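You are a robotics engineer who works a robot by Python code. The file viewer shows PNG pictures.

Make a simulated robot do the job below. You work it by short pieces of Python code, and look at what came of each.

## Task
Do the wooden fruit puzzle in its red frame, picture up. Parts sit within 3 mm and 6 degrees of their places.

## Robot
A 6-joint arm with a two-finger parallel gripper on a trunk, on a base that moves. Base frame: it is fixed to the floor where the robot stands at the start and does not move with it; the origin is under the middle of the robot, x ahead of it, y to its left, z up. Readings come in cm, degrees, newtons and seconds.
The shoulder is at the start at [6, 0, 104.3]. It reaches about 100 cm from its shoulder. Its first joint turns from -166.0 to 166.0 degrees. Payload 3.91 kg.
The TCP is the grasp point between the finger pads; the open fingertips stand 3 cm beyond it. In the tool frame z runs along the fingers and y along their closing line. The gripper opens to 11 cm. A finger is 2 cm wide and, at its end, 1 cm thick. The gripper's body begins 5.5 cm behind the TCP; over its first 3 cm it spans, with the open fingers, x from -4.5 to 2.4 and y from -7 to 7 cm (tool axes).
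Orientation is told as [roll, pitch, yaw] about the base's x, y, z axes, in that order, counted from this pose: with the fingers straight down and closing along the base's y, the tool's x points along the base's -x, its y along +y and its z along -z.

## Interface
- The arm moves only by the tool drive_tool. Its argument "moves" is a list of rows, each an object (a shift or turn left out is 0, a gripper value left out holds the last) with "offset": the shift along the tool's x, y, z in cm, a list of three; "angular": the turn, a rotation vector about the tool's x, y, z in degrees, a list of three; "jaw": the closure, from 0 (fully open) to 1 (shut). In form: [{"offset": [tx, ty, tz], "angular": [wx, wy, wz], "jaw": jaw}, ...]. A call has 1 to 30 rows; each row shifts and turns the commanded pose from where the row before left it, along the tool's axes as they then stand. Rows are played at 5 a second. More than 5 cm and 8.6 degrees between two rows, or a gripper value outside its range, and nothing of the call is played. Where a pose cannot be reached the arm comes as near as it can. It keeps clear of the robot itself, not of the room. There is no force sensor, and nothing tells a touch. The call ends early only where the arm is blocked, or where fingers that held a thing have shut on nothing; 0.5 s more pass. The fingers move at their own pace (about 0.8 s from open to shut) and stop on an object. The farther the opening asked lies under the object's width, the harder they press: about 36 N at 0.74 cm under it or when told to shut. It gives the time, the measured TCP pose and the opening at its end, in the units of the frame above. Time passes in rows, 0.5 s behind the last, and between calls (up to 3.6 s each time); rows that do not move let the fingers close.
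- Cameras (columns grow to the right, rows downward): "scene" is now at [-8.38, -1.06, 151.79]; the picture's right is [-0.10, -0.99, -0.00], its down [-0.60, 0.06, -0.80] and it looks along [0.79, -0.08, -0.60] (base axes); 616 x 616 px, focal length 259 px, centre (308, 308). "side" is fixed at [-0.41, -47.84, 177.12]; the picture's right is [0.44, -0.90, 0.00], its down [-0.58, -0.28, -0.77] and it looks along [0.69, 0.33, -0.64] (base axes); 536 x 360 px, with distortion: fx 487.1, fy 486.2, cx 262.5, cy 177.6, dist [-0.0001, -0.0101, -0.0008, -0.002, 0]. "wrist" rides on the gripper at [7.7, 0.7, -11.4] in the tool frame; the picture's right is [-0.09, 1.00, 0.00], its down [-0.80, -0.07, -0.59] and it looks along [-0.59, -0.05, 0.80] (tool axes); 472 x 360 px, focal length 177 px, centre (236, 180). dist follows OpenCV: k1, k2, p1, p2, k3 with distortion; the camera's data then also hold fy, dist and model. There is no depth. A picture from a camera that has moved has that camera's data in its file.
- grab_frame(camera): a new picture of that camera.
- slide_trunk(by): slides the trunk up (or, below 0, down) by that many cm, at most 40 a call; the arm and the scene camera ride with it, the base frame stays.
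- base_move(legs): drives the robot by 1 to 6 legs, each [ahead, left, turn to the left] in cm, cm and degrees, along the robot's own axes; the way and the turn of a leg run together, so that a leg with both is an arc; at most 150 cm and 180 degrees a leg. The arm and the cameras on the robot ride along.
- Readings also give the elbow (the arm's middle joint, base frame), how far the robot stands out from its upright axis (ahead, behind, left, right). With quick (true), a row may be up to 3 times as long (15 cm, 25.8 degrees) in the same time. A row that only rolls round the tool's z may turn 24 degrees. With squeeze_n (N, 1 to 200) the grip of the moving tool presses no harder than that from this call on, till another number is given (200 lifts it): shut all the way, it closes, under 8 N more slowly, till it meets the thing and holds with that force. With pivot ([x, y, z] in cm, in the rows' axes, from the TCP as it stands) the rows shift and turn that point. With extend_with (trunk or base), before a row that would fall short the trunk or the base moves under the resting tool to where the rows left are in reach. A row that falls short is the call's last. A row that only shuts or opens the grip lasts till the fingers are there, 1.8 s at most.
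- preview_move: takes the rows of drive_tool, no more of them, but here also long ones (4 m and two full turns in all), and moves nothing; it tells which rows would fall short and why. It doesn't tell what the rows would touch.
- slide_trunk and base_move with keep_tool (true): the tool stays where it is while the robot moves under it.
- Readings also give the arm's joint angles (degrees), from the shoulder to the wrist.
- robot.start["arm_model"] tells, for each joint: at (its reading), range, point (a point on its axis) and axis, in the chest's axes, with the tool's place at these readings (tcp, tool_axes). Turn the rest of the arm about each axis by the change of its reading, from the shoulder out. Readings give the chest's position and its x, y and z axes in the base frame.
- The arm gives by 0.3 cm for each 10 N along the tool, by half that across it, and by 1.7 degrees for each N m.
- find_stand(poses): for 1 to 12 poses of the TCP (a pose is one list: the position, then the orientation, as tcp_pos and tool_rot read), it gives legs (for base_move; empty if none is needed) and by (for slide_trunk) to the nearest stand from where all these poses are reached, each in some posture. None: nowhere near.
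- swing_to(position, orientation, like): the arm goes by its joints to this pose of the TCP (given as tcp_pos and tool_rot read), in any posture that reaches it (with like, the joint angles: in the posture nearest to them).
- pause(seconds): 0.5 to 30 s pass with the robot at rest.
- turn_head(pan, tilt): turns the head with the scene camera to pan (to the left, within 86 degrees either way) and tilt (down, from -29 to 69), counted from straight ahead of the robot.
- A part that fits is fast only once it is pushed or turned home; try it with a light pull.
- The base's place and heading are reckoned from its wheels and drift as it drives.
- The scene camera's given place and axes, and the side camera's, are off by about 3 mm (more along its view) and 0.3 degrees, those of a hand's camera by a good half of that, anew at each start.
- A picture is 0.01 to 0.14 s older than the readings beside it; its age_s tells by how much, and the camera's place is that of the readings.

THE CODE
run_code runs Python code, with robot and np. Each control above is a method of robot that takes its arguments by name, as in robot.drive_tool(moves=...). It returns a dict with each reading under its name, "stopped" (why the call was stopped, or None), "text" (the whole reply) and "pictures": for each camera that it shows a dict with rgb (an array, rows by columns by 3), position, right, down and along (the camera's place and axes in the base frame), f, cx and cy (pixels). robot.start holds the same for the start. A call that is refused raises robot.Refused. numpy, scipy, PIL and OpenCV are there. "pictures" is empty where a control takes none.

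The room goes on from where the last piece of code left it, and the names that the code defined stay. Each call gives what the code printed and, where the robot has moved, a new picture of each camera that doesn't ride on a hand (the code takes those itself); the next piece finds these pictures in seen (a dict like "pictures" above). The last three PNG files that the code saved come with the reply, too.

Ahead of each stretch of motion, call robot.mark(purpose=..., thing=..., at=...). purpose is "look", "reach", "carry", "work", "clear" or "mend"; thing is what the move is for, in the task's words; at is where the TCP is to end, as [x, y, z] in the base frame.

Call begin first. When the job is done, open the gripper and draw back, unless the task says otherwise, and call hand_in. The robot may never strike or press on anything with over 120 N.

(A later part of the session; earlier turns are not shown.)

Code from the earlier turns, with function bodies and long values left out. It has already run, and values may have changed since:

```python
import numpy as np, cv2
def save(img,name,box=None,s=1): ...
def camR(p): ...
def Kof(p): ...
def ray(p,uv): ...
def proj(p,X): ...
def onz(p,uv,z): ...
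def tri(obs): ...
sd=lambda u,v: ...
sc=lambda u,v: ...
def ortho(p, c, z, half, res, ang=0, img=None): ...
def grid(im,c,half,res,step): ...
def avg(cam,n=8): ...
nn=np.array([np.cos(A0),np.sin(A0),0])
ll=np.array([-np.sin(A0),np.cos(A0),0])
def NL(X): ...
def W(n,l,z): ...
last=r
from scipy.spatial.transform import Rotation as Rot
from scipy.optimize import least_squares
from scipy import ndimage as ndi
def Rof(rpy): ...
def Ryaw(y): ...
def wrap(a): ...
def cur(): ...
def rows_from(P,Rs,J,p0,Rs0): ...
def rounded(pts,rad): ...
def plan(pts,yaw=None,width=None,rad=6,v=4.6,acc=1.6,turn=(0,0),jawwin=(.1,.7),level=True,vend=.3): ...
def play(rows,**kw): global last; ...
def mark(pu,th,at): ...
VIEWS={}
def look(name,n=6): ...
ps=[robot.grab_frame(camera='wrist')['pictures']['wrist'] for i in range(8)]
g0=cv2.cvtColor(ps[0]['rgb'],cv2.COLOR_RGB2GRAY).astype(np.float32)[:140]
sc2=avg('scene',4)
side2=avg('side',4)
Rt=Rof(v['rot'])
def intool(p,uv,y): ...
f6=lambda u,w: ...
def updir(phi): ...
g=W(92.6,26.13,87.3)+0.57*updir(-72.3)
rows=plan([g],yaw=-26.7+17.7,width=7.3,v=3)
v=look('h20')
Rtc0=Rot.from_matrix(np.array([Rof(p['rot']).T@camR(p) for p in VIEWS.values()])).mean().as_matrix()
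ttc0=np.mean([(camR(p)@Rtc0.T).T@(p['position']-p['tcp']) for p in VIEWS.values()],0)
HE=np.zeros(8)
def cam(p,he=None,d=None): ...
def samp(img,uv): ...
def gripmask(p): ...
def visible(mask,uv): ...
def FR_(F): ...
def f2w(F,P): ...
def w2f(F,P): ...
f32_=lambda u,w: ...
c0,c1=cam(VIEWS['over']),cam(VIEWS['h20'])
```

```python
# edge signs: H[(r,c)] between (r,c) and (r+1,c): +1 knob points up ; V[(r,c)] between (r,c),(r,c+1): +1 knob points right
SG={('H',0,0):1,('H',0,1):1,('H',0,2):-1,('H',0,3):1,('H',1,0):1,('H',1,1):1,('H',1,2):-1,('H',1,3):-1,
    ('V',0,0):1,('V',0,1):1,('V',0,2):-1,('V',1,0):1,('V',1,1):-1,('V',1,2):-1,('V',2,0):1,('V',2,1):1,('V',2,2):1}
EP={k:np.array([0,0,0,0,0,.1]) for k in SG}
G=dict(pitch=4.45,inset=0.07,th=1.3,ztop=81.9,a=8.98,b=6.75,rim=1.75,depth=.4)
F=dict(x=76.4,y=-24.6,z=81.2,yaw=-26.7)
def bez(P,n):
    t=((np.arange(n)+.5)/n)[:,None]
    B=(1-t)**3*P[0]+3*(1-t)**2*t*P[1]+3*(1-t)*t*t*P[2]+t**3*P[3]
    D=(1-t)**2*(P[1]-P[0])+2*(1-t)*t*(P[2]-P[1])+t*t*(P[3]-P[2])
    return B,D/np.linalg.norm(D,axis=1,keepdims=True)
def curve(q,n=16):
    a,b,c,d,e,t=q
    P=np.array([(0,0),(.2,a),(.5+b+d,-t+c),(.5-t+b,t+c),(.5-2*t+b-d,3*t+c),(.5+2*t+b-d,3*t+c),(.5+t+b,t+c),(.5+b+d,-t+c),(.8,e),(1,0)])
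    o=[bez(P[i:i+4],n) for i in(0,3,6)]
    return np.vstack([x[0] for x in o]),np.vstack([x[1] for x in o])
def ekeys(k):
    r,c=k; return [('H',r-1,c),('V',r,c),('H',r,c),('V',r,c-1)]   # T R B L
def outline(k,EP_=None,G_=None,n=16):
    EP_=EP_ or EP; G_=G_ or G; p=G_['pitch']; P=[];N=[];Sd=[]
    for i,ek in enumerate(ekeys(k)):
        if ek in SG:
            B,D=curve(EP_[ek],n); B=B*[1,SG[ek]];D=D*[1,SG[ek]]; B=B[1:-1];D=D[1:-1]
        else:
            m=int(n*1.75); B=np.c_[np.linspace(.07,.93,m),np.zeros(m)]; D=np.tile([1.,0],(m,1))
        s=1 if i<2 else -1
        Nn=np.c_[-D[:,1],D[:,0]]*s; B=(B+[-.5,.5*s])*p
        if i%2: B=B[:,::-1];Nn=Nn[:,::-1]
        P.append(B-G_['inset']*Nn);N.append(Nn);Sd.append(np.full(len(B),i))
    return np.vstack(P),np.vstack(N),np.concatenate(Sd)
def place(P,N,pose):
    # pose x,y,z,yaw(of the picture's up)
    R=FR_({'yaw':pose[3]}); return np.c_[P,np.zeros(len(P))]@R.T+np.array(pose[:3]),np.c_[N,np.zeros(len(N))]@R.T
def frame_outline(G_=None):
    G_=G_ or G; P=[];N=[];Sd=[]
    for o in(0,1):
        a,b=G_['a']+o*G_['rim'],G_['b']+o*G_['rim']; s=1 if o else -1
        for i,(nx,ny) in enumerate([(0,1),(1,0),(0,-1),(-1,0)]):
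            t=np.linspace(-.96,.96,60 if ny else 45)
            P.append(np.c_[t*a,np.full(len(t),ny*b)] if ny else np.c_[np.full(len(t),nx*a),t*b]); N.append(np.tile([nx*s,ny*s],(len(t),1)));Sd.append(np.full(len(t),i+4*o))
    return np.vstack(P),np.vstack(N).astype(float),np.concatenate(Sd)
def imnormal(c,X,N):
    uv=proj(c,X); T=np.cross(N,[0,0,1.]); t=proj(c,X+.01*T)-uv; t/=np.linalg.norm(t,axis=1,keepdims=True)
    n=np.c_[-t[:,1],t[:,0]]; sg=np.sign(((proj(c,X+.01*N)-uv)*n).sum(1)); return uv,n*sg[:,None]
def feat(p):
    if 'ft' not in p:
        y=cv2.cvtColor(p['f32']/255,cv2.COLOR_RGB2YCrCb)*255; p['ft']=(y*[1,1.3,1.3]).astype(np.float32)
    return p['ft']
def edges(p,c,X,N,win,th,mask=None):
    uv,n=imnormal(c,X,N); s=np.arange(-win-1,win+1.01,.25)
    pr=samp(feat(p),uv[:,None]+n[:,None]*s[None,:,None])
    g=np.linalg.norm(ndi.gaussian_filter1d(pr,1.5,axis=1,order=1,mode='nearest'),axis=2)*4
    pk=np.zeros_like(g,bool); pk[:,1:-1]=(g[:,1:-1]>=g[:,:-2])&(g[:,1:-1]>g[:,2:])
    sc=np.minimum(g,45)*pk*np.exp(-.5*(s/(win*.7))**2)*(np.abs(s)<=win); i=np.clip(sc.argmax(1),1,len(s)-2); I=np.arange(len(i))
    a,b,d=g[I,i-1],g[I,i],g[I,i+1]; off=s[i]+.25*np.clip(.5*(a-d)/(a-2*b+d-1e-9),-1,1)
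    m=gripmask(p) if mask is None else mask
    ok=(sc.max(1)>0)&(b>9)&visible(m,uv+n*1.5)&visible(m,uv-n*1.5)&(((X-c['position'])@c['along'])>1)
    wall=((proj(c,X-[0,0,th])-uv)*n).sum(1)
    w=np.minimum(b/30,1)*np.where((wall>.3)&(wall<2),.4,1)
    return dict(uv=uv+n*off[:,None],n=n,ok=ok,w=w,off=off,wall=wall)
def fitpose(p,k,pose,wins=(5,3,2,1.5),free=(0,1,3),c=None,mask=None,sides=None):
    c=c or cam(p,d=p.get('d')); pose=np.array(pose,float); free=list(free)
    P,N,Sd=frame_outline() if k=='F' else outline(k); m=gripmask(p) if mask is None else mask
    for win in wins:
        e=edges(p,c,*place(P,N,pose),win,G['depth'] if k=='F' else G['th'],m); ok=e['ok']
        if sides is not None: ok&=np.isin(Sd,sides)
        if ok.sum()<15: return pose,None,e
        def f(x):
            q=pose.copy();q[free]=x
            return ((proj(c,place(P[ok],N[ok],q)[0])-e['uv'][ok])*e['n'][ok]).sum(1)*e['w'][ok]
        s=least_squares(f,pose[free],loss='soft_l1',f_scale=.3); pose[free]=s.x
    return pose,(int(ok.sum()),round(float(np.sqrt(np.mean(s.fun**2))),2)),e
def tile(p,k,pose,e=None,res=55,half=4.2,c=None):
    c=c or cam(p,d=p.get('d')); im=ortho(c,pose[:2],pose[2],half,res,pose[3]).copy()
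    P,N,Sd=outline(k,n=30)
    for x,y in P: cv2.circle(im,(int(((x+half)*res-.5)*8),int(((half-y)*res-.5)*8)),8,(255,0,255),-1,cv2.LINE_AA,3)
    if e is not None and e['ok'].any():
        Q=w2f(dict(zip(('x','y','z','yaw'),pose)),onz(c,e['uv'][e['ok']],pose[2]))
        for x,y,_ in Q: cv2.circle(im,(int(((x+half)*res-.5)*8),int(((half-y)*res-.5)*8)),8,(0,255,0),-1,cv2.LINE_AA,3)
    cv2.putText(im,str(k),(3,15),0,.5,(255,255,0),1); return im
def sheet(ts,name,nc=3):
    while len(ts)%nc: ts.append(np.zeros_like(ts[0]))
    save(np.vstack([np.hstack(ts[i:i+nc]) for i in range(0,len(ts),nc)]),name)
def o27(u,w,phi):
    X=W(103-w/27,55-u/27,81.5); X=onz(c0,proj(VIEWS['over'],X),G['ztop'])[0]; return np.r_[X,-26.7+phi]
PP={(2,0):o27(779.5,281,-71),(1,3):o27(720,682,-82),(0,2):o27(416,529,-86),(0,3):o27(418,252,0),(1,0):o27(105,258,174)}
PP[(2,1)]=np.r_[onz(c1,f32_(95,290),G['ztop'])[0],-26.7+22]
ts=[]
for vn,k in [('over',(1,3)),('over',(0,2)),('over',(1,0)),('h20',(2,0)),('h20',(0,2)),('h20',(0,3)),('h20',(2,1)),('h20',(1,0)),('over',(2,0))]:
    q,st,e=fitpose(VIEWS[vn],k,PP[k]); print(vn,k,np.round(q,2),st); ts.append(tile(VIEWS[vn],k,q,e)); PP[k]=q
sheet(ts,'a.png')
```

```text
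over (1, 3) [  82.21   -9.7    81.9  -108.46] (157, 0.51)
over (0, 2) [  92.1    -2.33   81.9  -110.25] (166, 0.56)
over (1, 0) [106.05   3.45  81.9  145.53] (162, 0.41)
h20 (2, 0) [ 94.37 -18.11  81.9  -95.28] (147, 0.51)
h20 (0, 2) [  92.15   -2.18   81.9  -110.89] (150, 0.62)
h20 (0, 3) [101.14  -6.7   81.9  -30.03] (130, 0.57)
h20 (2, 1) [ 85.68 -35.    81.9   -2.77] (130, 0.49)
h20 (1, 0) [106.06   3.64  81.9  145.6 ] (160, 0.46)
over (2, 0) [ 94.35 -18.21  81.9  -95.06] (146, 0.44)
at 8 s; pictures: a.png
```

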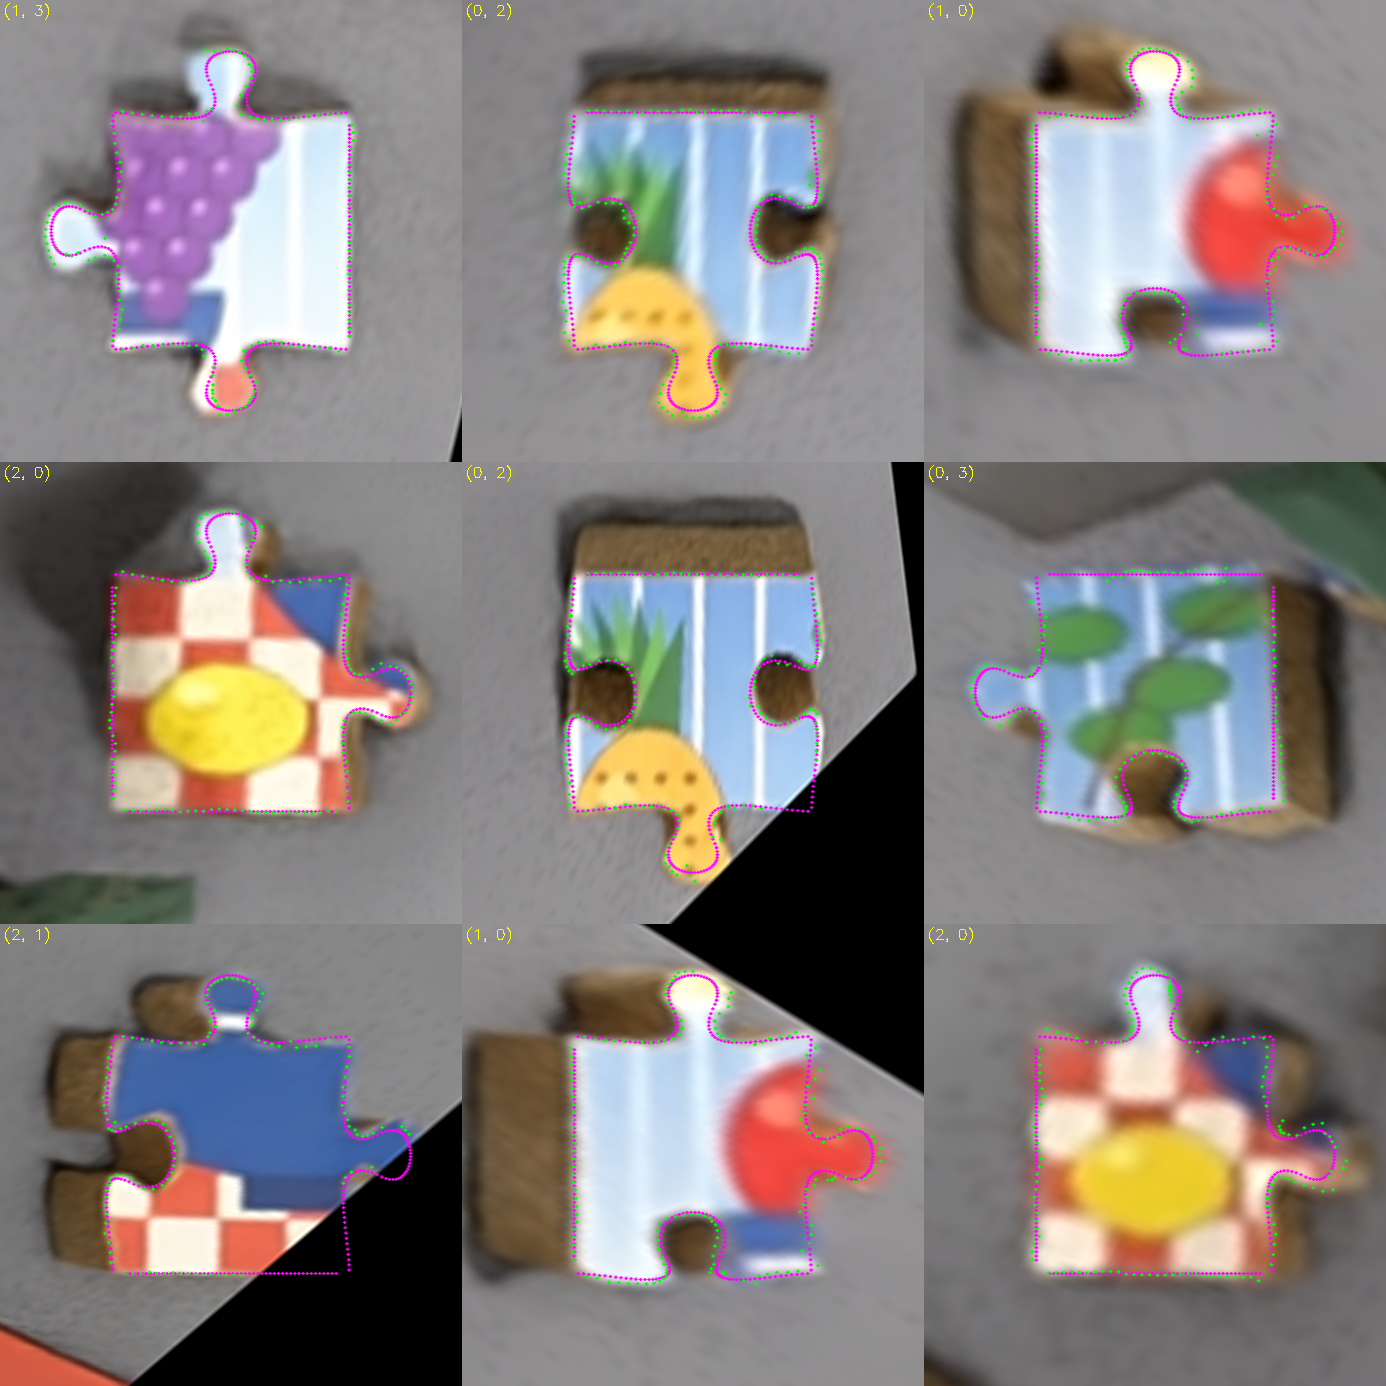

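```python
import time
_edges=edges
def edges(p,c,X,N,win,th,mask=None):
    e=_edges(p,c,X,N,win,th,mask); Y=feat(p)[...,0].copy()
    a,b=samp(Y,e['uv']-1.2*e['n']),samp(Y,e['uv']+1.2*e['n']); e['con']=(a-b)/(a+b+1); e['raw']=e['uv'].copy()
    e['uv']=e['uv']-e['n']*(G['eb']*e['con'])[:,None]; return e
G['eb']=0.
OBJ={('mat',k):np.array(q) for k,q in PP.items()}
SEE=[('over',('mat',k)) for k in [(1,3),(0,2),(1,0),(2,0),(0,3)]]+[('h20',('mat',k)) for k in [(2,0),(0,2),(0,3),(2,1),(1,0)]]+[('over','F'),('h20','F')]
GK=['pitch','inset','th','ztop','a','b','rim','eb']
SIGD=np.array([.03,.03,.03,.05,.05,.05])
def bundle(wins=(3,2,1.5,1.5),see=None,verbose=True,sigf=.3,sigk=.002):
    global HE,COV
    see=see or SEE
    par={'HE':HE.copy(),'G':np.array([G[k] for k in GK]),'F':np.array([F[k] for k in('x','y','z','yaw')])}
    pri={'HE':(np.zeros(8),np.array([.17,.17,.22,.17,.17,.17,sigf,sigk])),'G':(par['G'].copy(),np.ones(len(GK))),'F':(par['F'].copy(),np.array([5,5,5,10.]))}
    for vn,o in see:
        par[('d',vn)]=VIEWS[vn].get('d',np.zeros(6)).copy(); pri[('d',vn)]=(np.zeros(6),SIGD)
        if o!='F':
            par[('o',o)]=OBJ[o].copy(); pri[('o',o)]=(OBJ[o].copy(),np.array([2,2,1,10.]))
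            for ek in ekeys(o[1]):
                if ek in SG: par[('e',ek)]=EP[ek].copy(); pri[('e',ek)]=(np.array([0,0,0,0,0,.105]),np.array([.02,.04,.02,.02,.02,.008]))
    ix={};n=0
    for k,x in par.items(): ix[k]=np.arange(n,n+len(x)); n+=len(x)
    masks={vn:gripmask(VIEWS[vn])|VIEWS[vn].get('xmask',False) for vn,_ in see}
    def model(pr,vn,o,bottom):
        G_=dict(G);G_.update(zip(GK,pr['G'])); c=cam(VIEWS[vn],pr['HE'],pr[('d',vn)])
        if o=='F': P,N,Sd=frame_outline(G_); pose=pr['F']
        else:
            P,N,Sd=outline(o[1],{ek:pr[('e',ek)] for ek in ekeys(o[1]) if ek in SG},G_); pose=pr[('o',o)].copy()
            if o[0]=='mat': pose[2]=G_['ztop']
            if bottom: pose[2]-=G_['th']
        return (c,)+place(P,N,pose)+(Sd,G_)
    for win in wins:
        obs=[]
        for vn,o in see:
            for bottom in ((0,) if o=='F' or o[0]!='mat' else (0,1)):
                c,X,N,Sd,G_=model(par,vn,o,bottom); m=masks[vn]|VIEWS[vn].get('fmask',False) if o=='F' else masks[vn]
                e=edges(VIEWS[vn],c,X,N,win,G['depth'] if o=='F' else G['th'],m)
                if bottom: e['ok']&=(e['wall']>4)&np.isin(Sd,[i for i,ek in enumerate(ekeys(o[1])) if ek not in SG]); e['w']*=.5
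                sd_=VIEWS[vn].get('sides',{}).get(o)
                if sd_ is not None: e['ok']&=np.isin(Sd,sd_)
                if e['ok'].sum()>5: obs.append((vn,o,bottom,e))
        for it in range(2):
            Hh=np.zeros((n,n));g=np.zeros(n);st=[]
            for vn,o,bottom,e in obs:
                ok=e['ok']
                def f(pr):
                    c,X,N,Sd,G_=model(pr,vn,o,bottom); return ((proj(c,X[ok])-e['raw'][ok])*e['n'][ok]).sum(1)+G_['eb']*e['con'][ok]
                r0=f(par); ks=['HE','G',('d',vn)]+(['F'] if o=='F' else [('o',o)]+[('e',ek) for ek in ekeys(o[1]) if ek in SG])
                J=[]
                for k in ks:
                    for i in range(len(par[k])):
                        par[k][i]+=1e-4; J.append((f(par)-r0)/1e-4); par[k][i]-=1e-4
                J=np.array(J).T; I=np.concatenate([ix[k] for k in ks]); w=e['w'][ok]**2/(1+(r0/(.25*win))**2)/.5**2
                Hh[np.ix_(I,I)]+=J.T@(J*w[:,None]); g[I]+=J.T@(w*r0); st.append((vn,o,bottom,int(ok.sum()),round(float(np.median(np.abs(r0))),2)))
            for k in par: mu,s=pri[k]; Hh[ix[k],ix[k]]+=1/s**2; g[ix[k]]+=(par[k]-mu)/s**2
            dx=-np.linalg.solve(Hh,g)
            for k in par: par[k]+=dx[ix[k]]
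    sg=np.sqrt(np.diag(np.linalg.inv(Hh)))
    HE=par['HE']; G.update(zip(GK,map(float,par['G']))); F.update(zip(('x','y','z','yaw'),map(float,par['F'])))
    for k,x in par.items():
        if k[0]=='d': VIEWS[k[1]]['d']=x
        elif k[0]=='o':
            OBJ[k[1]]=x
            if k[1][0]=='mat': x[2]=G['ztop']
        elif k[0]=='e': EP[k[1]]=x
    np.set_printoptions(suppress=True,precision=3,linewidth=170)
    print('HE',HE,'\n  +-',sg[ix['HE']]); print('G',GK,par['G'],'\n  +-',sg[ix['G']]); print('F',par['F'],sg[ix['F']])
    if verbose:
        print(st)
        for k,x in par.items():
            if k[0] in 'de': print(k,x)
def Fpose(): return np.array([F[k] for k in('x','y','z','yaw')])
for vn in VIEWS: print(fitpose(VIEWS[vn],'F',Fpose())[:2])
q=fitpose(VIEWS['over'],'F',Fpose())[0]; F.update(zip(('x','y','z','yaw'),q))
OBJ[('mat',(0,3))][3]=-26.5
t=time.time(); bundle((4,3,3,2,1.5,1.5)); print(time.time()-t)
def showobs(see,name='a.png'):
    ts=[]
    for vn,o in see:
        if o=='F': continue
        p=VIEWS[vn]; c=cam(p,d=p.get('d')); P,N,_=outline(o[1]); ts.append(tile(p,o[1],OBJ[o],edges(p,c,*place(P,N,OBJ[o]),1.5,G['th'])))
    sheet(ts,name)
showobs([s for s in SEE if s!=('over',('mat',(0,3)))])
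```

```text
(array([ 76.37747648, -24.62600762,  81.2       , -26.60880614]), (359, 0.38))
(array([ 76.37759016, -24.49541939,  81.2       , -26.62209258]), (108, 0.21))
HE [ 0.266  0.023  0.006  0.287 -0.047 -0.138 -0.05   0.   ] 
  +- [0.121 0.134 0.215 0.082 0.098 0.159 0.287 0.001]
G ['pitch', 'inset', 'th', 'ztop', 'a', 'b', 'rim', 'eb'] [ 4.418  0.055  1.136 81.89   8.92   6.723  1.704  0.445] 
  +- [0.025 0.006 0.02  0.235 0.044 0.031 0.012 0.104]
F [ 76.18  -24.471  81.686 -26.465] [0.143 0.161 0.24  0.168]
[('over', ('mat', (1, 3)), 0, 165, 0.17), ('over', ('mat', (0, 2)), 0, 165, 0.17), ('over', ('mat', (0, 2)), 1, 28, 0.23), ('over', ('mat', (1, 0)), 0, 164, 0.15), ('over', ('mat', (1, 0)), 1, 28, 0.3), ('over', ('mat', (2, 0)), 0, 148, 0.19), ('over', ('mat', (0, 3)), 0, 71, 0.21), ('h20', ('mat', (2, 0)), 0, 148, 0.17), ('h20', ('mat', (0, 2)), 0, 152, 0.21), ('h20', ('mat', (0, 2)), 1, 28, 0.13), ('h20', ('mat', (0, 3)), 0, 132, 0.2), ('h20', ('mat', (0, 3)), 1, 25, 0.13), ('h20', ('mat', (2, 1)), 0, 133, 0.22), ('h20', ('mat', (1, 0)), 0, 157, 0.14), ('h20', ('mat', (1, 0)), 1, 27, 0.28), ('over', 'F', 0, 356, 0.17), ('h20', 'F', 0, 108, 0.12)]
('d', 'over') [ 0.01   0.026  0.001  0.01  -0.002  0.019]
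('e', ('H', 0, 3)) [ 0.017 -0.049 -0.019 -0.008 -0.003  0.111]
('e', ('H', 1, 3)) [ 0.006 -0.016 -0.005 -0.024  0.     0.101]
('e', ('V', 1, 2)) [-0.006 -0.029 -0.005  0.005 -0.004  0.112]
('e', ('V', 0, 2)) [ 0.002  0.034 -0.011  0.004 -0.011  0.107]
('e', ('H', 0, 2)) [-0.009  0.009 -0.015  0.005 -0.     0.115]
('e', ('V', 0, 1)) [-0.015 -0.008 -0.025 -0.001 -0.016  0.108]
('e', ('H', 0, 0)) [ 0.004  0.021 -0.006  0.01  -0.008  0.107]
('e', ('V', 1, 0)) [-0.006 -0.018 -0.01  -0.007 -0.002  0.105]
('e', ('H', 1, 0)) [-0.012 -0.037 -0.008  0.01   0.007  0.106]
('e', ('V', 2, 0)) [ 0.008  0.003 -0.015  0.013 -0.04   0.111]
('d', 'h20') [-0.01  -0.026 -0.002 -0.037 -0.006 -0.006]
('e', ('H', 1, 1)) [-0.008 -0.007  0.002  0.005 -0.008  0.102]
('e', ('V', 2, 1)) [-0.001  0.046  0.014 -0.001 -0.01   0.103]
4.276120185852051
at 8 s; pictures: a.png
```

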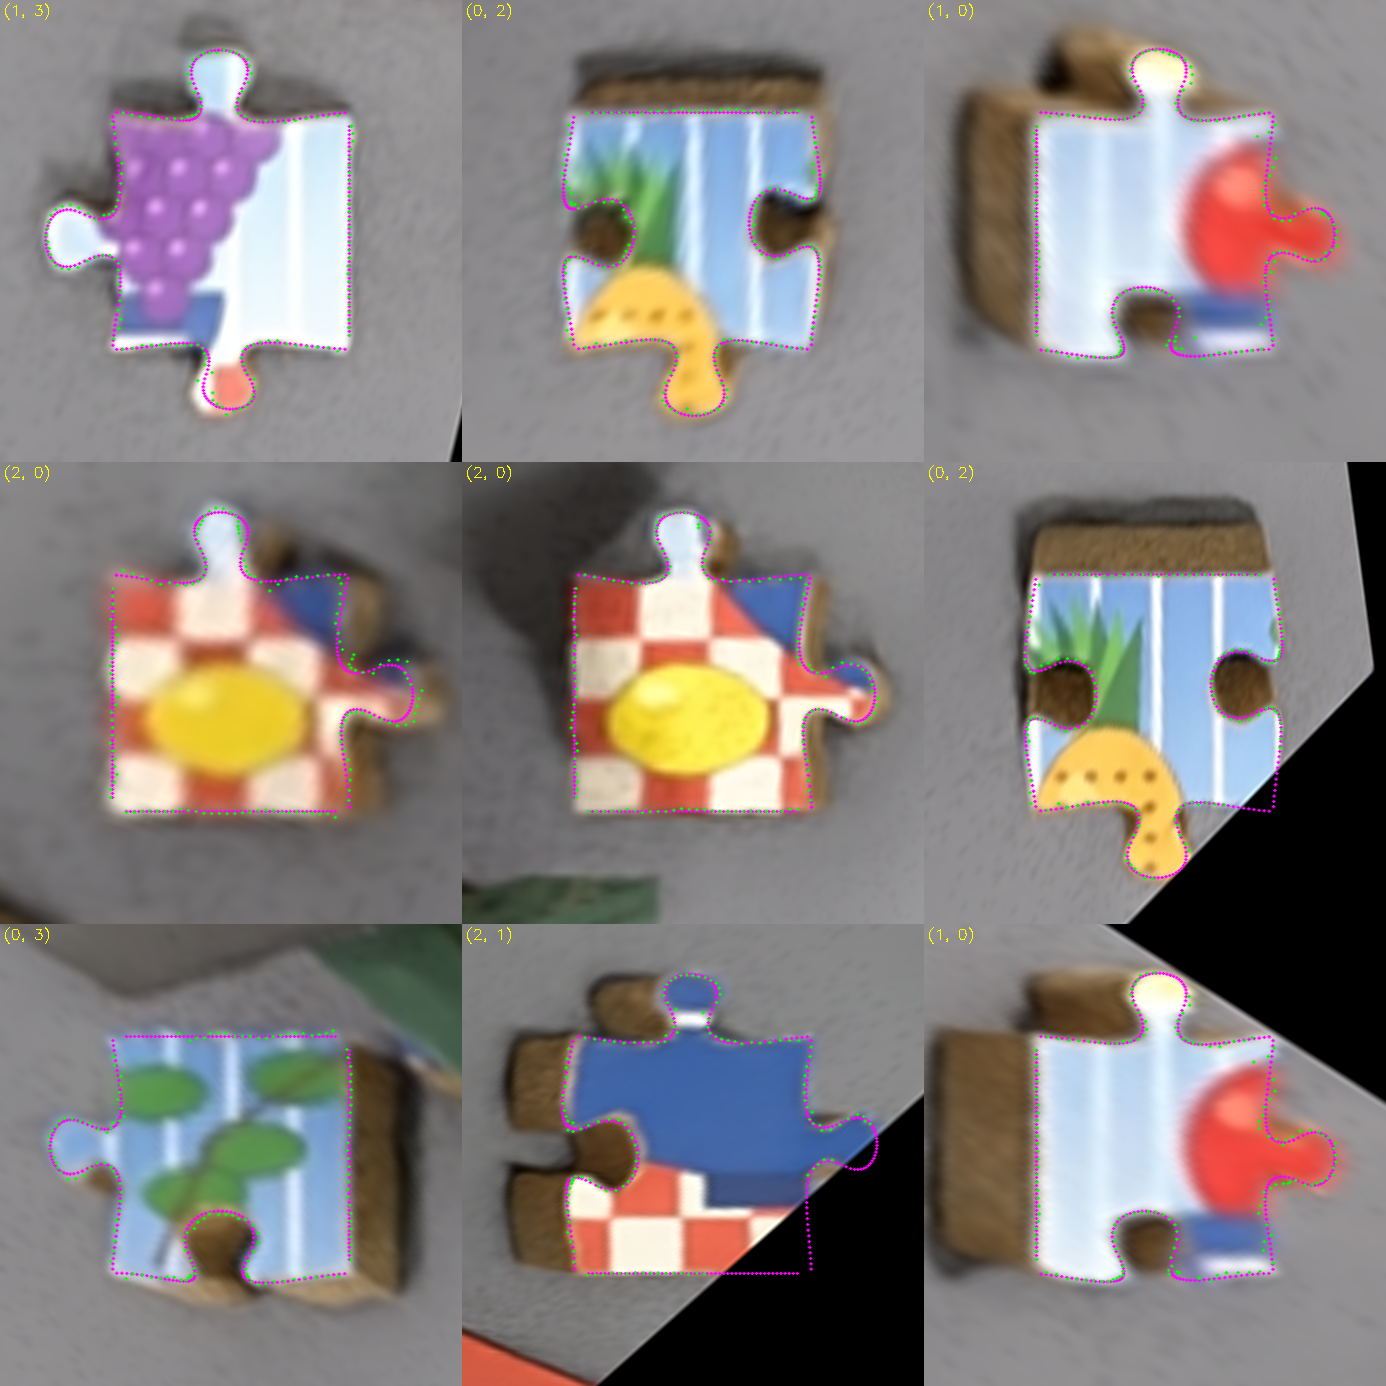

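```python
def toolcam(he=None):
    he=HE if he is None else he; R=Rot.from_rotvec(he[3:6],degrees=True).as_matrix()@Rtc0
    return dict(position=ttc0+he[:3],right=R[:,0],down=R[:,1],along=R[:,2],f=177+he[6],cx=235.5,cy=179.5,dist=np.array([he[7],0,0,0,0]))
def fingerzoom(p,s,Z=18,box=20):
    tc=toolcam(); h=p['w']/2; cu=np.round(proj(tc,np.array([0,s*(h+.4),2.2]))).astype(int)
    im=cv2.resize(np.clip(255*(p['f32']/255)**.7,0,255).astype(np.uint8)[cu[1]-box:cu[1]+box,cu[0]-box:cu[0]+box],None,fx=Z,fy=Z,interpolation=cv2.INTER_CUBIC)
    for pts in ([(1,h,-3),(1,h,3),(-1,h,3),(-1,h,-3)],[(1,h,3),(1,h+1,3),(1,h+1,0)]):
        uv=(proj(tc,np.array(pts)*[1,s,1])-(cu-box)+.5)*Z-.5
        cv2.polylines(im,[np.round(uv).astype(np.int32)],False,(255,0,255),1,cv2.LINE_AA)
    print(cu-box); return im
sheet([fingerzoom(p,s) for p in (VIEWS['over'],VIEWS['h20']) for s in(-1,1)],'a.png',2)
```

```text
[151 145]
[284 135]
[171 143]
[262 137]
at 8 s; pictures: a.png
```

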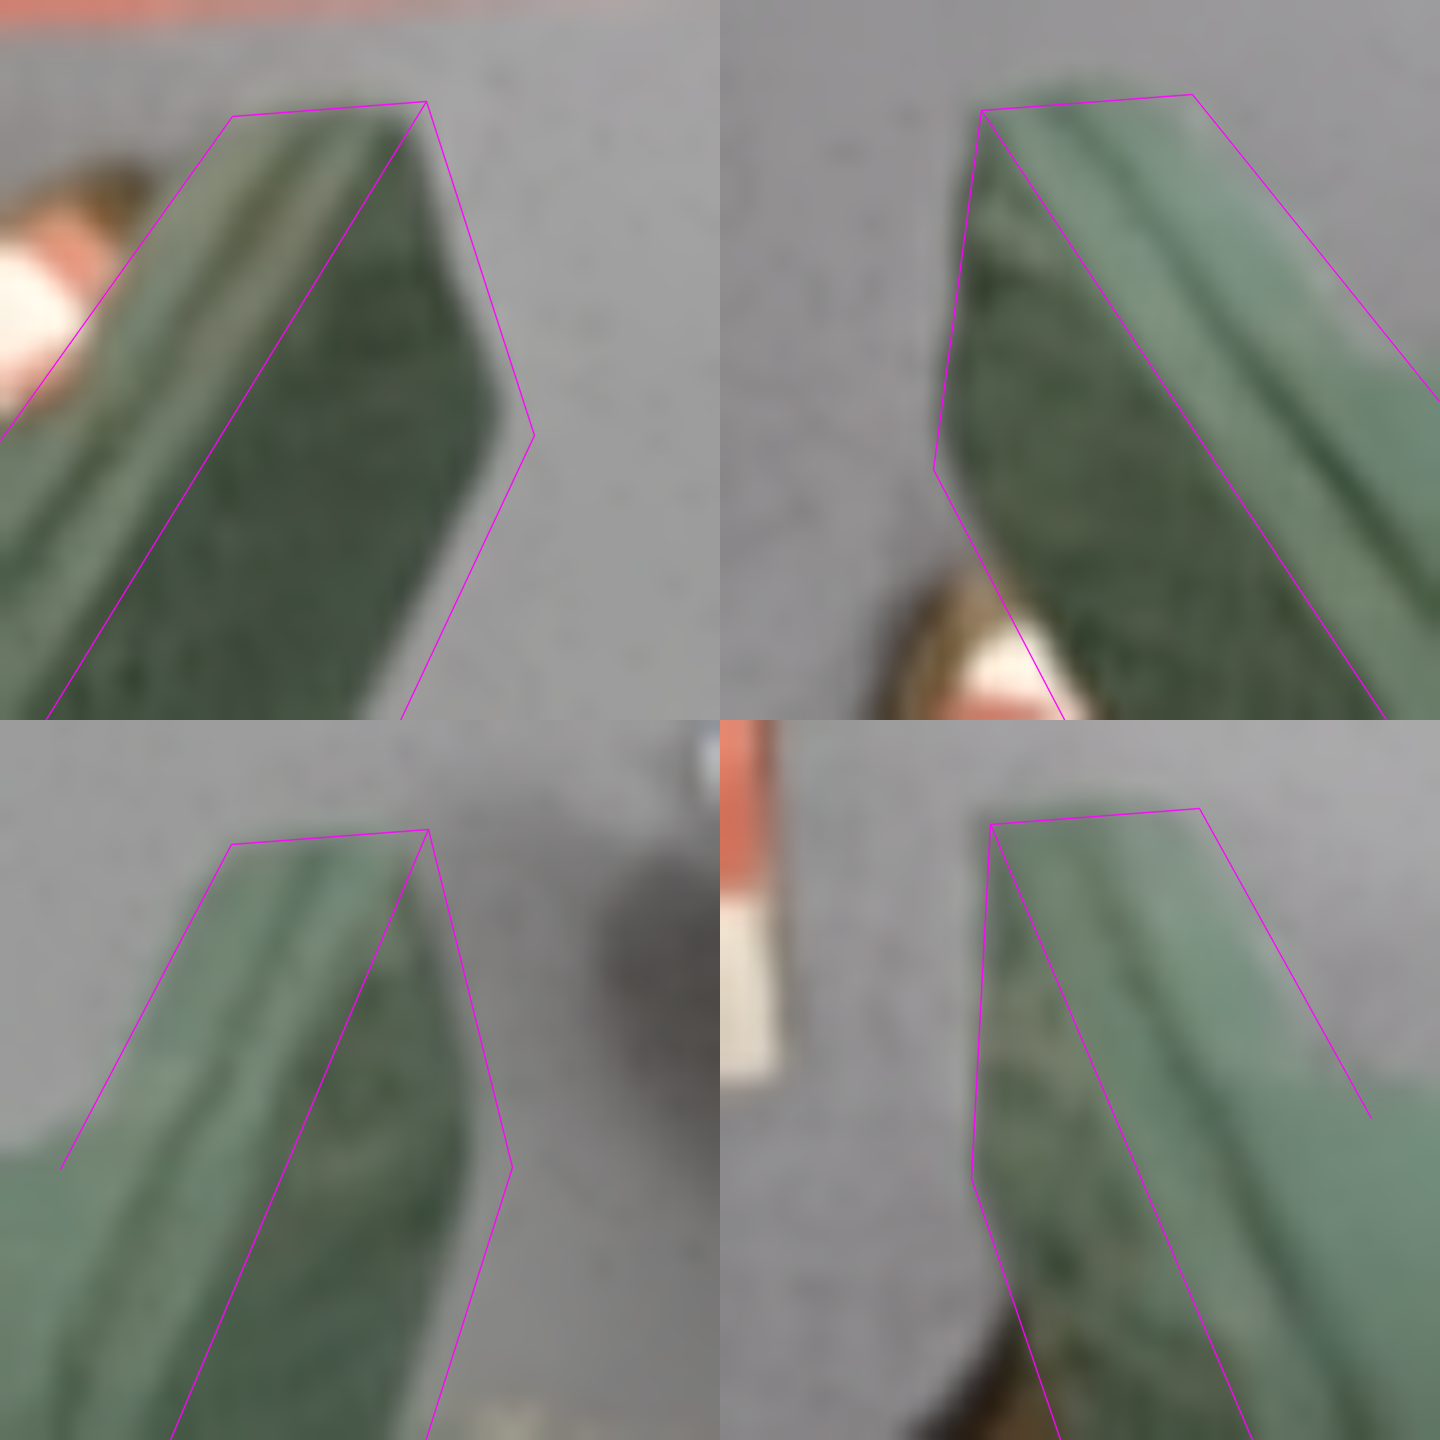

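```python
TP=np.array([0.03,0.97])  # pad face offset, half width
def finger_pts(w,tp):
    X=[];T=[];N=[]
    for s in(1,-1):
        h=s*(w/2+tp[0]); b=tp[1]
        for x in np.linspace(-.75,.75,14): X.append((x,h,3));T.append((1,0,0));N.append((0,-s,0))
        for z in np.linspace(-.8,2.5,20): X.append((-b,h,z));T.append((0,0,1));N.append((0,-s,0))
        for y in np.linspace(.2,.7,6): X.append((b,h+s*y,3));T.append((0,1,0));N.append((1,0,0))
    return np.array(X),np.array(T,float),np.array(N,float)
_imnormal=imnormal; _TT=[None]
def imnormal(c,X,N):
    if _TT[0] is None: return _imnormal(c,X,N)
    uv=proj(c,X); t=proj(c,X+.01*_TT[0])-uv; t/=np.linalg.norm(t,axis=1,keepdims=True)
    n=np.c_[-t[:,1],t[:,0]]; sg=np.sign(((proj(c,X+.01*N)-uv)*n).sum(1)); return uv,n*sg[:,None]
def finger_edges(p,he,tp,win):
    X,T,N=finger_pts(p['w'],tp); _TT[0]=T
    try: return edges(p,toolcam(he),X,N,win,0,np.zeros((360,472),bool))
    finally: _TT[0]=None
FING=['over','h20']
def bundle(wins=(3,2,1.5,1.5),see=None,verbose=True,sigf=.3,sigk=.002):
    global HE,TP
    see=see or SEE
    par={'HE':HE.copy(),'G':np.array([G[k] for k in GK]),'F':Fpose(),'TP':TP.copy()}
    pri={'HE':(np.zeros(8),np.array([.17,.17,.22,.17,.17,.17,sigf,sigk])),'G':(par['G'].copy(),np.ones(len(GK))),'F':(par['F'].copy(),np.array([5,5,5,10.])),'TP':(np.array([0,1.]),np.array([.04,.04]))}
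    for vn,o in see:
        par[('d',vn)]=VIEWS[vn].get('d',np.zeros(6)).copy(); pri[('d',vn)]=(np.zeros(6),SIGD)
        if o!='F':
            par[('o',o)]=OBJ[o].copy(); pri[('o',o)]=(OBJ[o].copy(),np.array([2,2,1,10.]))
            for ek in ekeys(o[1]):
                if ek in SG: par[('e',ek)]=EP[ek].copy(); pri[('e',ek)]=(np.array([0,0,-.005,0,0,.106]),np.array([.012,.04,.012,.012,.012,.006]))
    ix={};n=0
    for k,x in par.items(): ix[k]=np.arange(n,n+len(x)); n+=len(x)
    masks={vn:gripmask(VIEWS[vn])|VIEWS[vn].get('xmask',False) for vn,_ in see}
    def model(pr,vn,o,bottom):
        G_=dict(G);G_.update(zip(GK,pr['G']))
        if o=='T': return toolcam(pr['HE']),finger_pts(VIEWS[vn]['w'],pr['TP'])[0],None,None,G_
        c=cam(VIEWS[vn],pr['HE'],pr[('d',vn)])
        if o=='F': P,N,Sd=frame_outline(G_); pose=pr['F']
        else:
            P,N,Sd=outline(o[1],{ek:pr[('e',ek)] for ek in ekeys(o[1]) if ek in SG},G_); pose=pr[('o',o)].copy()
            if o[0]=='mat': pose[2]=G_['ztop']
            if o[0]=='in': pose[2]=G_['zin']
            if bottom: pose[2]-=G_['th']
        return (c,)+place(P,N,pose)+(Sd,G_)
    for win in wins:
        obs=[(vn,'T',0,finger_edges(VIEWS[vn],par['HE'],par['TP'],win)) for vn in FING]
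        for vn,o in see:
            for bottom in ((0,) if o=='F' or o[0]!='mat' else (0,1)):
                c,X,N,Sd,G_=model(par,vn,o,bottom); m=masks[vn]|VIEWS[vn].get('fmask',False) if o=='F' else masks[vn]
                e=edges(VIEWS[vn],c,X,N,win,G['depth'] if o=='F' else G['th'],m)
                if bottom: e['ok']&=(e['wall']>4)&np.isin(Sd,[i for i,ek in enumerate(ekeys(o[1])) if ek not in SG]); e['w']*=.5
                sd_=VIEWS[vn].get('sides',{}).get(o)
                if sd_ is not None: e['ok']&=np.isin(Sd,sd_)
                if e['ok'].sum()>5: obs.append((vn,o,bottom,e))
        for it in range(2):
            Hh=np.zeros((n,n));g=np.zeros(n);st=[]
            for vn,o,bottom,e in obs:
                ok=e['ok']
                def f(pr):
                    c,X,N,Sd,G_=model(pr,vn,o,bottom); return ((proj(c,X[ok])-e['raw'][ok])*e['n'][ok]).sum(1)+G_['eb']*e['con'][ok]
                r0=f(par); ks=['HE','G']+(['TP'] if o=='T' else [('d',vn)]+(['F'] if o=='F' else [('o',o)]+[('e',ek) for ek in ekeys(o[1]) if ek in SG]))
                J=[]
                for k in ks:
                    for i in range(len(par[k])):
                        par[k][i]+=1e-4; J.append((f(par)-r0)/1e-4); par[k][i]-=1e-4
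                J=np.array(J).T; I=np.concatenate([ix[k] for k in ks]); w=e['w'][ok]**2/(1+(r0/(.25*win))**2)/.5**2
                Hh[np.ix_(I,I)]+=J.T@(J*w[:,None]); g[I]+=J.T@(w*r0); st.append((vn,o,bottom,int(ok.sum()),round(float(np.median(np.abs(r0))),2)))
            for k in par: mu,s=pri[k]; Hh[ix[k],ix[k]]+=1/s**2; g[ix[k]]+=(par[k]-mu)/s**2
            dx=-np.linalg.solve(Hh,g)
            for k in par: par[k]+=dx[ix[k]]
    sg=np.sqrt(np.diag(np.linalg.inv(Hh)))
    HE=par['HE'];TP=par['TP']; G.update(zip(GK,map(float,par['G']))); F.update(zip(('x','y','z','yaw'),map(float,par['F'])))
    for k,x in par.items():
        if k[0]=='d': VIEWS[k[1]]['d']=x
        elif k[0]=='o':
            OBJ[k[1]]=x
            if k[1][0]=='mat': x[2]=G['ztop']
            if k[1][0]=='in': x[2]=G['zin']
        elif k[0]=='e': EP[k[1]]=x
    print('HE',HE,'+-',sg[ix['HE']],'TP',TP); print('G',GK,par['G'],'+-',sg[ix['G']]); print('F',par['F'],sg[ix['F']])
    print('worst',[s for s in st if s[-1]>.27])
    if verbose:
        for k,x in par.items():
            if k[0] in ('de' if verbose==2 else 'd'): print(k,x)
bundle((3,2,1.5,1.5))
sheet([fingerzoom(p,s,12) for p in (VIEWS['over'],VIEWS['h20']) for s in(-1,1)],'a.png',2)
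def showframe(p,name,z=None,res=60,pieces={},c0=(0,0),half=(12,9.5),c=None):
    c=c or cam(p,d=p.get('d')); z=F['z'] if z is None else z
    im=ortho(c,f2w(F,[c0[0],c0[1],0]),z,half,res,F['yaw']).copy()
    def dots(X,col):
        Q=w2f(F,onz(c,proj(c,X),z))
        for x,y,_ in Q: cv2.circle(im,(int(((x-c0[0]+half[0])*res-.5)*8),int(((half[1]-y+c0[1])*res-.5)*8)),7,col,-1,cv2.LINE_AA,3)
    P,N,_=frame_outline(); dots(place(P,N,Fpose())[0],(0,255,255))
    for k,q in pieces.items(): P,N,_=outline(k); dots(place(P,N,q)[0],(255,0,255))
    save(im,name)
showframe(VIEWS['over'],'b.png')
```

```text
HE [ 0.181  0.078 -0.033  0.163 -0.016 -0.001 -0.049  0.001] +- [0.042 0.026 0.065 0.067 0.091 0.092 0.283 0.001] TP [0.036 0.963]
G ['pitch', 'inset', 'th', 'ztop', 'a', 'b', 'rim', 'eb'] [ 4.408  0.055  1.132 81.989  8.896  6.709  1.7    0.454] +- [0.021 0.006 0.02  0.109 0.039 0.027 0.011 0.098]
F [ 76.278 -24.364  81.737 -26.592] [0.053 0.055 0.12  0.107]
worst [('over', ('mat', (1, 0)), 1, 28, 0.3), ('h20', ('mat', (1, 0)), 1, 27, 0.28)]
('d', 'over') [ 0.01   0.039 -0.004  0.008  0.008  0.025]
('d', 'h20') [-0.01  -0.039  0.004 -0.033 -0.009 -0.007]
[150 144]
[283 134]
[170 142]
[261 135]
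at 8 s; pictures: a.png, b.png
```

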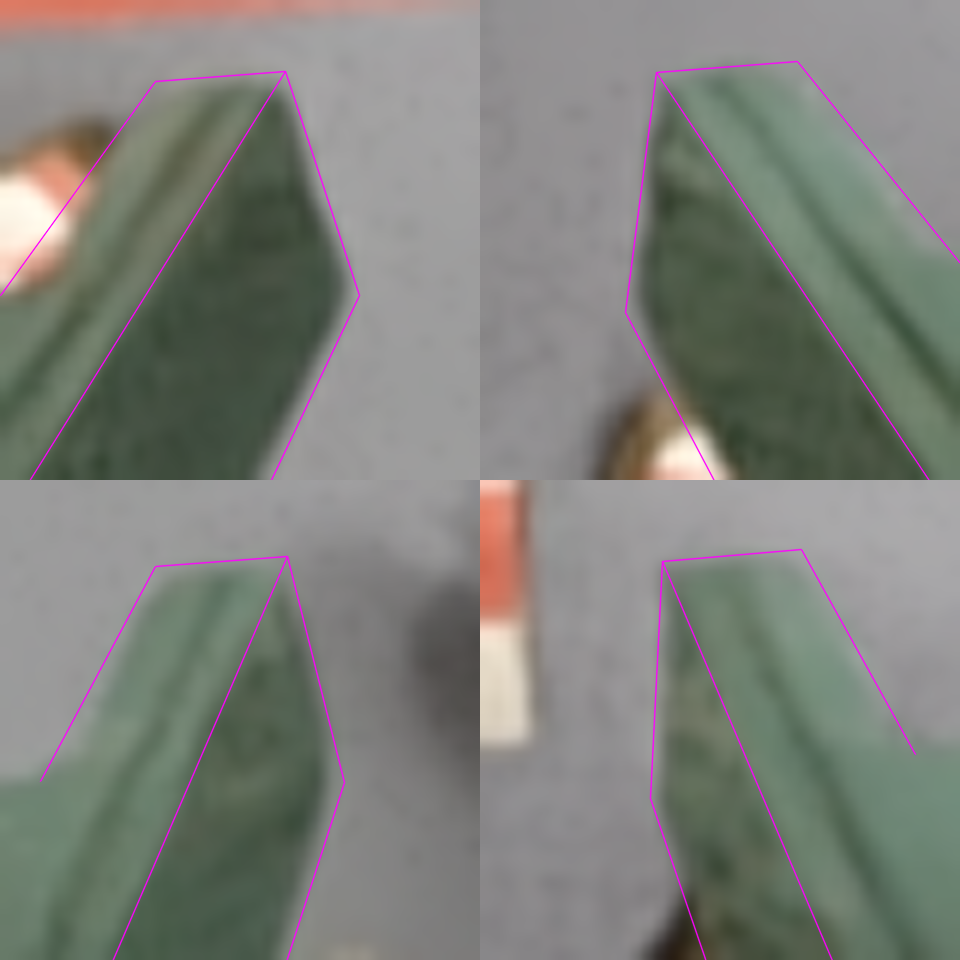

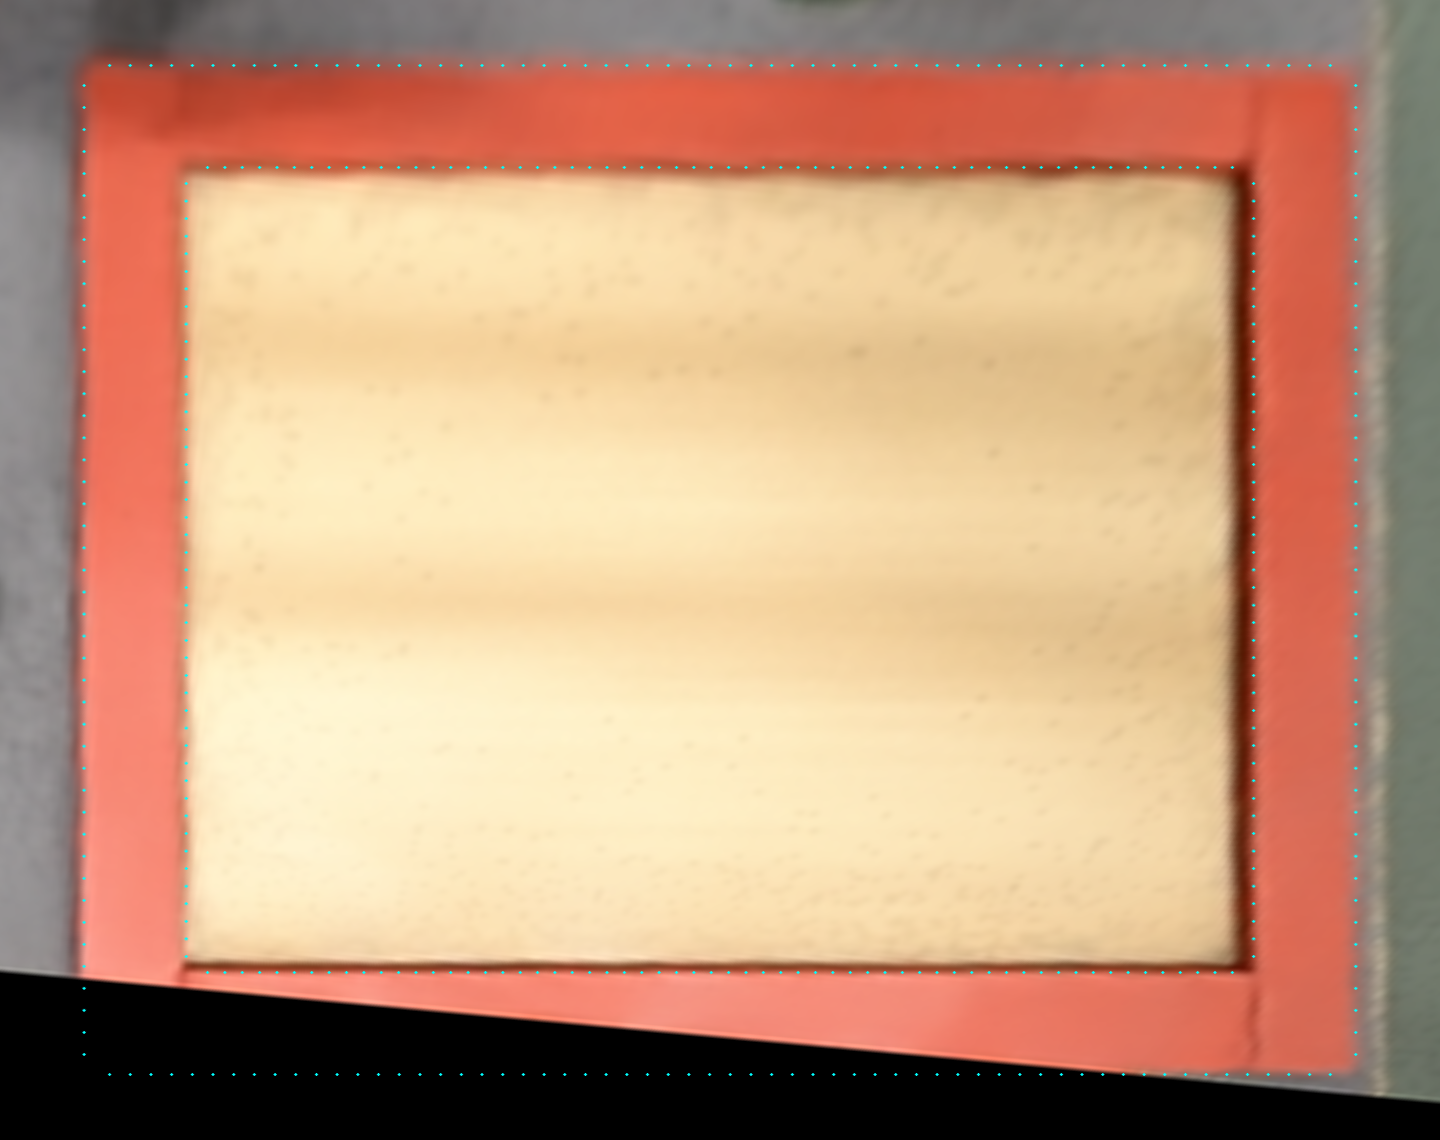

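```python
def Rtool(p): return camR(p)@Rtc0.T
def yawof(R): return float(np.degrees(np.arctan2(-R[1,0],-R[0,0])))
def quick():
    p=robot.grab_frame(camera='wrist')['pictures']['wrist']; return Rtool(p)
def cur():
    j=last['joint angles']; y0=last['robot x, y, heading'][2]-j[0]-j[6]; R=quick()
    return np.array(last['tcp_pos'],float),R,y0+wrap(yawof(R)-y0)
def gripgeo(k,axis,lat=None):
    P,N,Sd=outline(k,n=40); a=1 if axis=='TB' else 0; eks=[ekeys(k)[i] for i in((0,2) if a else(1,3))]
    if lat is None: lat=np.mean([(EP[e][1]-.4*EP[e][3])*G['pitch'] for e in eks if e in SG])
    s=np.abs(P[:,1-a]-lat)<.97; lo,hi=P[s,a].min(),P[s,a].max(); c=np.zeros(2); c[a]=(lo+hi)/2;c[1-a]=lat
    return c,hi-lo
def grip_target(k,pose,axis,lat=None):
    c,w=gripgeo(k,axis,lat); return place(c[None],c[None],pose)[0][0],w
k=(2,0); q=fitpose(VIEWS['h20'],k,OBJ[('mat',k)],c=cam(VIEWS['h20']),wins=(2,1.5))[0]; print(q,OBJ[('mat',k)])
g,w=grip_target(k,OBJ[('mat',k)],'TB'); g[2]=G['ztop']+2.5; print(g,w,cur()[0],cur()[2],q[3]+90)
mark('reach','lemon corner piece',g)
rows=plan([g+[0,0,1.2],g],yaw=q[3]+90,v=1.5,acc=.5,rad=.6,turn=(0,.8))+[{'jaw':1}]
play(rows,squeeze_n=12)
v=look('g20')
qq,st,e=fitpose(v,k,q); print(qq,st); q2,st,_=fitpose(v,k,qq,free=(0,1,2,3),wins=(2,1.5)); print(q2,st)
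save(v['rgb'],'a.png',(0,0,472,260),3.2); save(tile(v,k,qq,e,110),'b.png')
```

```text
[ 94.148 -18.052  81.989 -96.036] [ 94.136 -18.092  81.989 -96.133]
[ 94.248 -18.671  84.489] 5.423881509435655 [ 94.5  -18.86  87.27] -8.824312815843843 -6.03608143750337
t 11.5 rows 5 tcp [94.14, -18.59, 84.52] nl [92.5 25.7 84.5] [0.0, 0.3, -6.1] w 5.36 j [-0.8, 65.3, 0.0, 53.4, -0.2, 61.3, -19.7] chest [32.26, 18.96, 104.23]
[ 94.262 -18.129  81.989 -96.182] (111, 0.3)
[ 94.269 -18.131  81.976 -96.177] (111, 0.3)
at 12 s; pictures: scene, side, a.png, b.png
```

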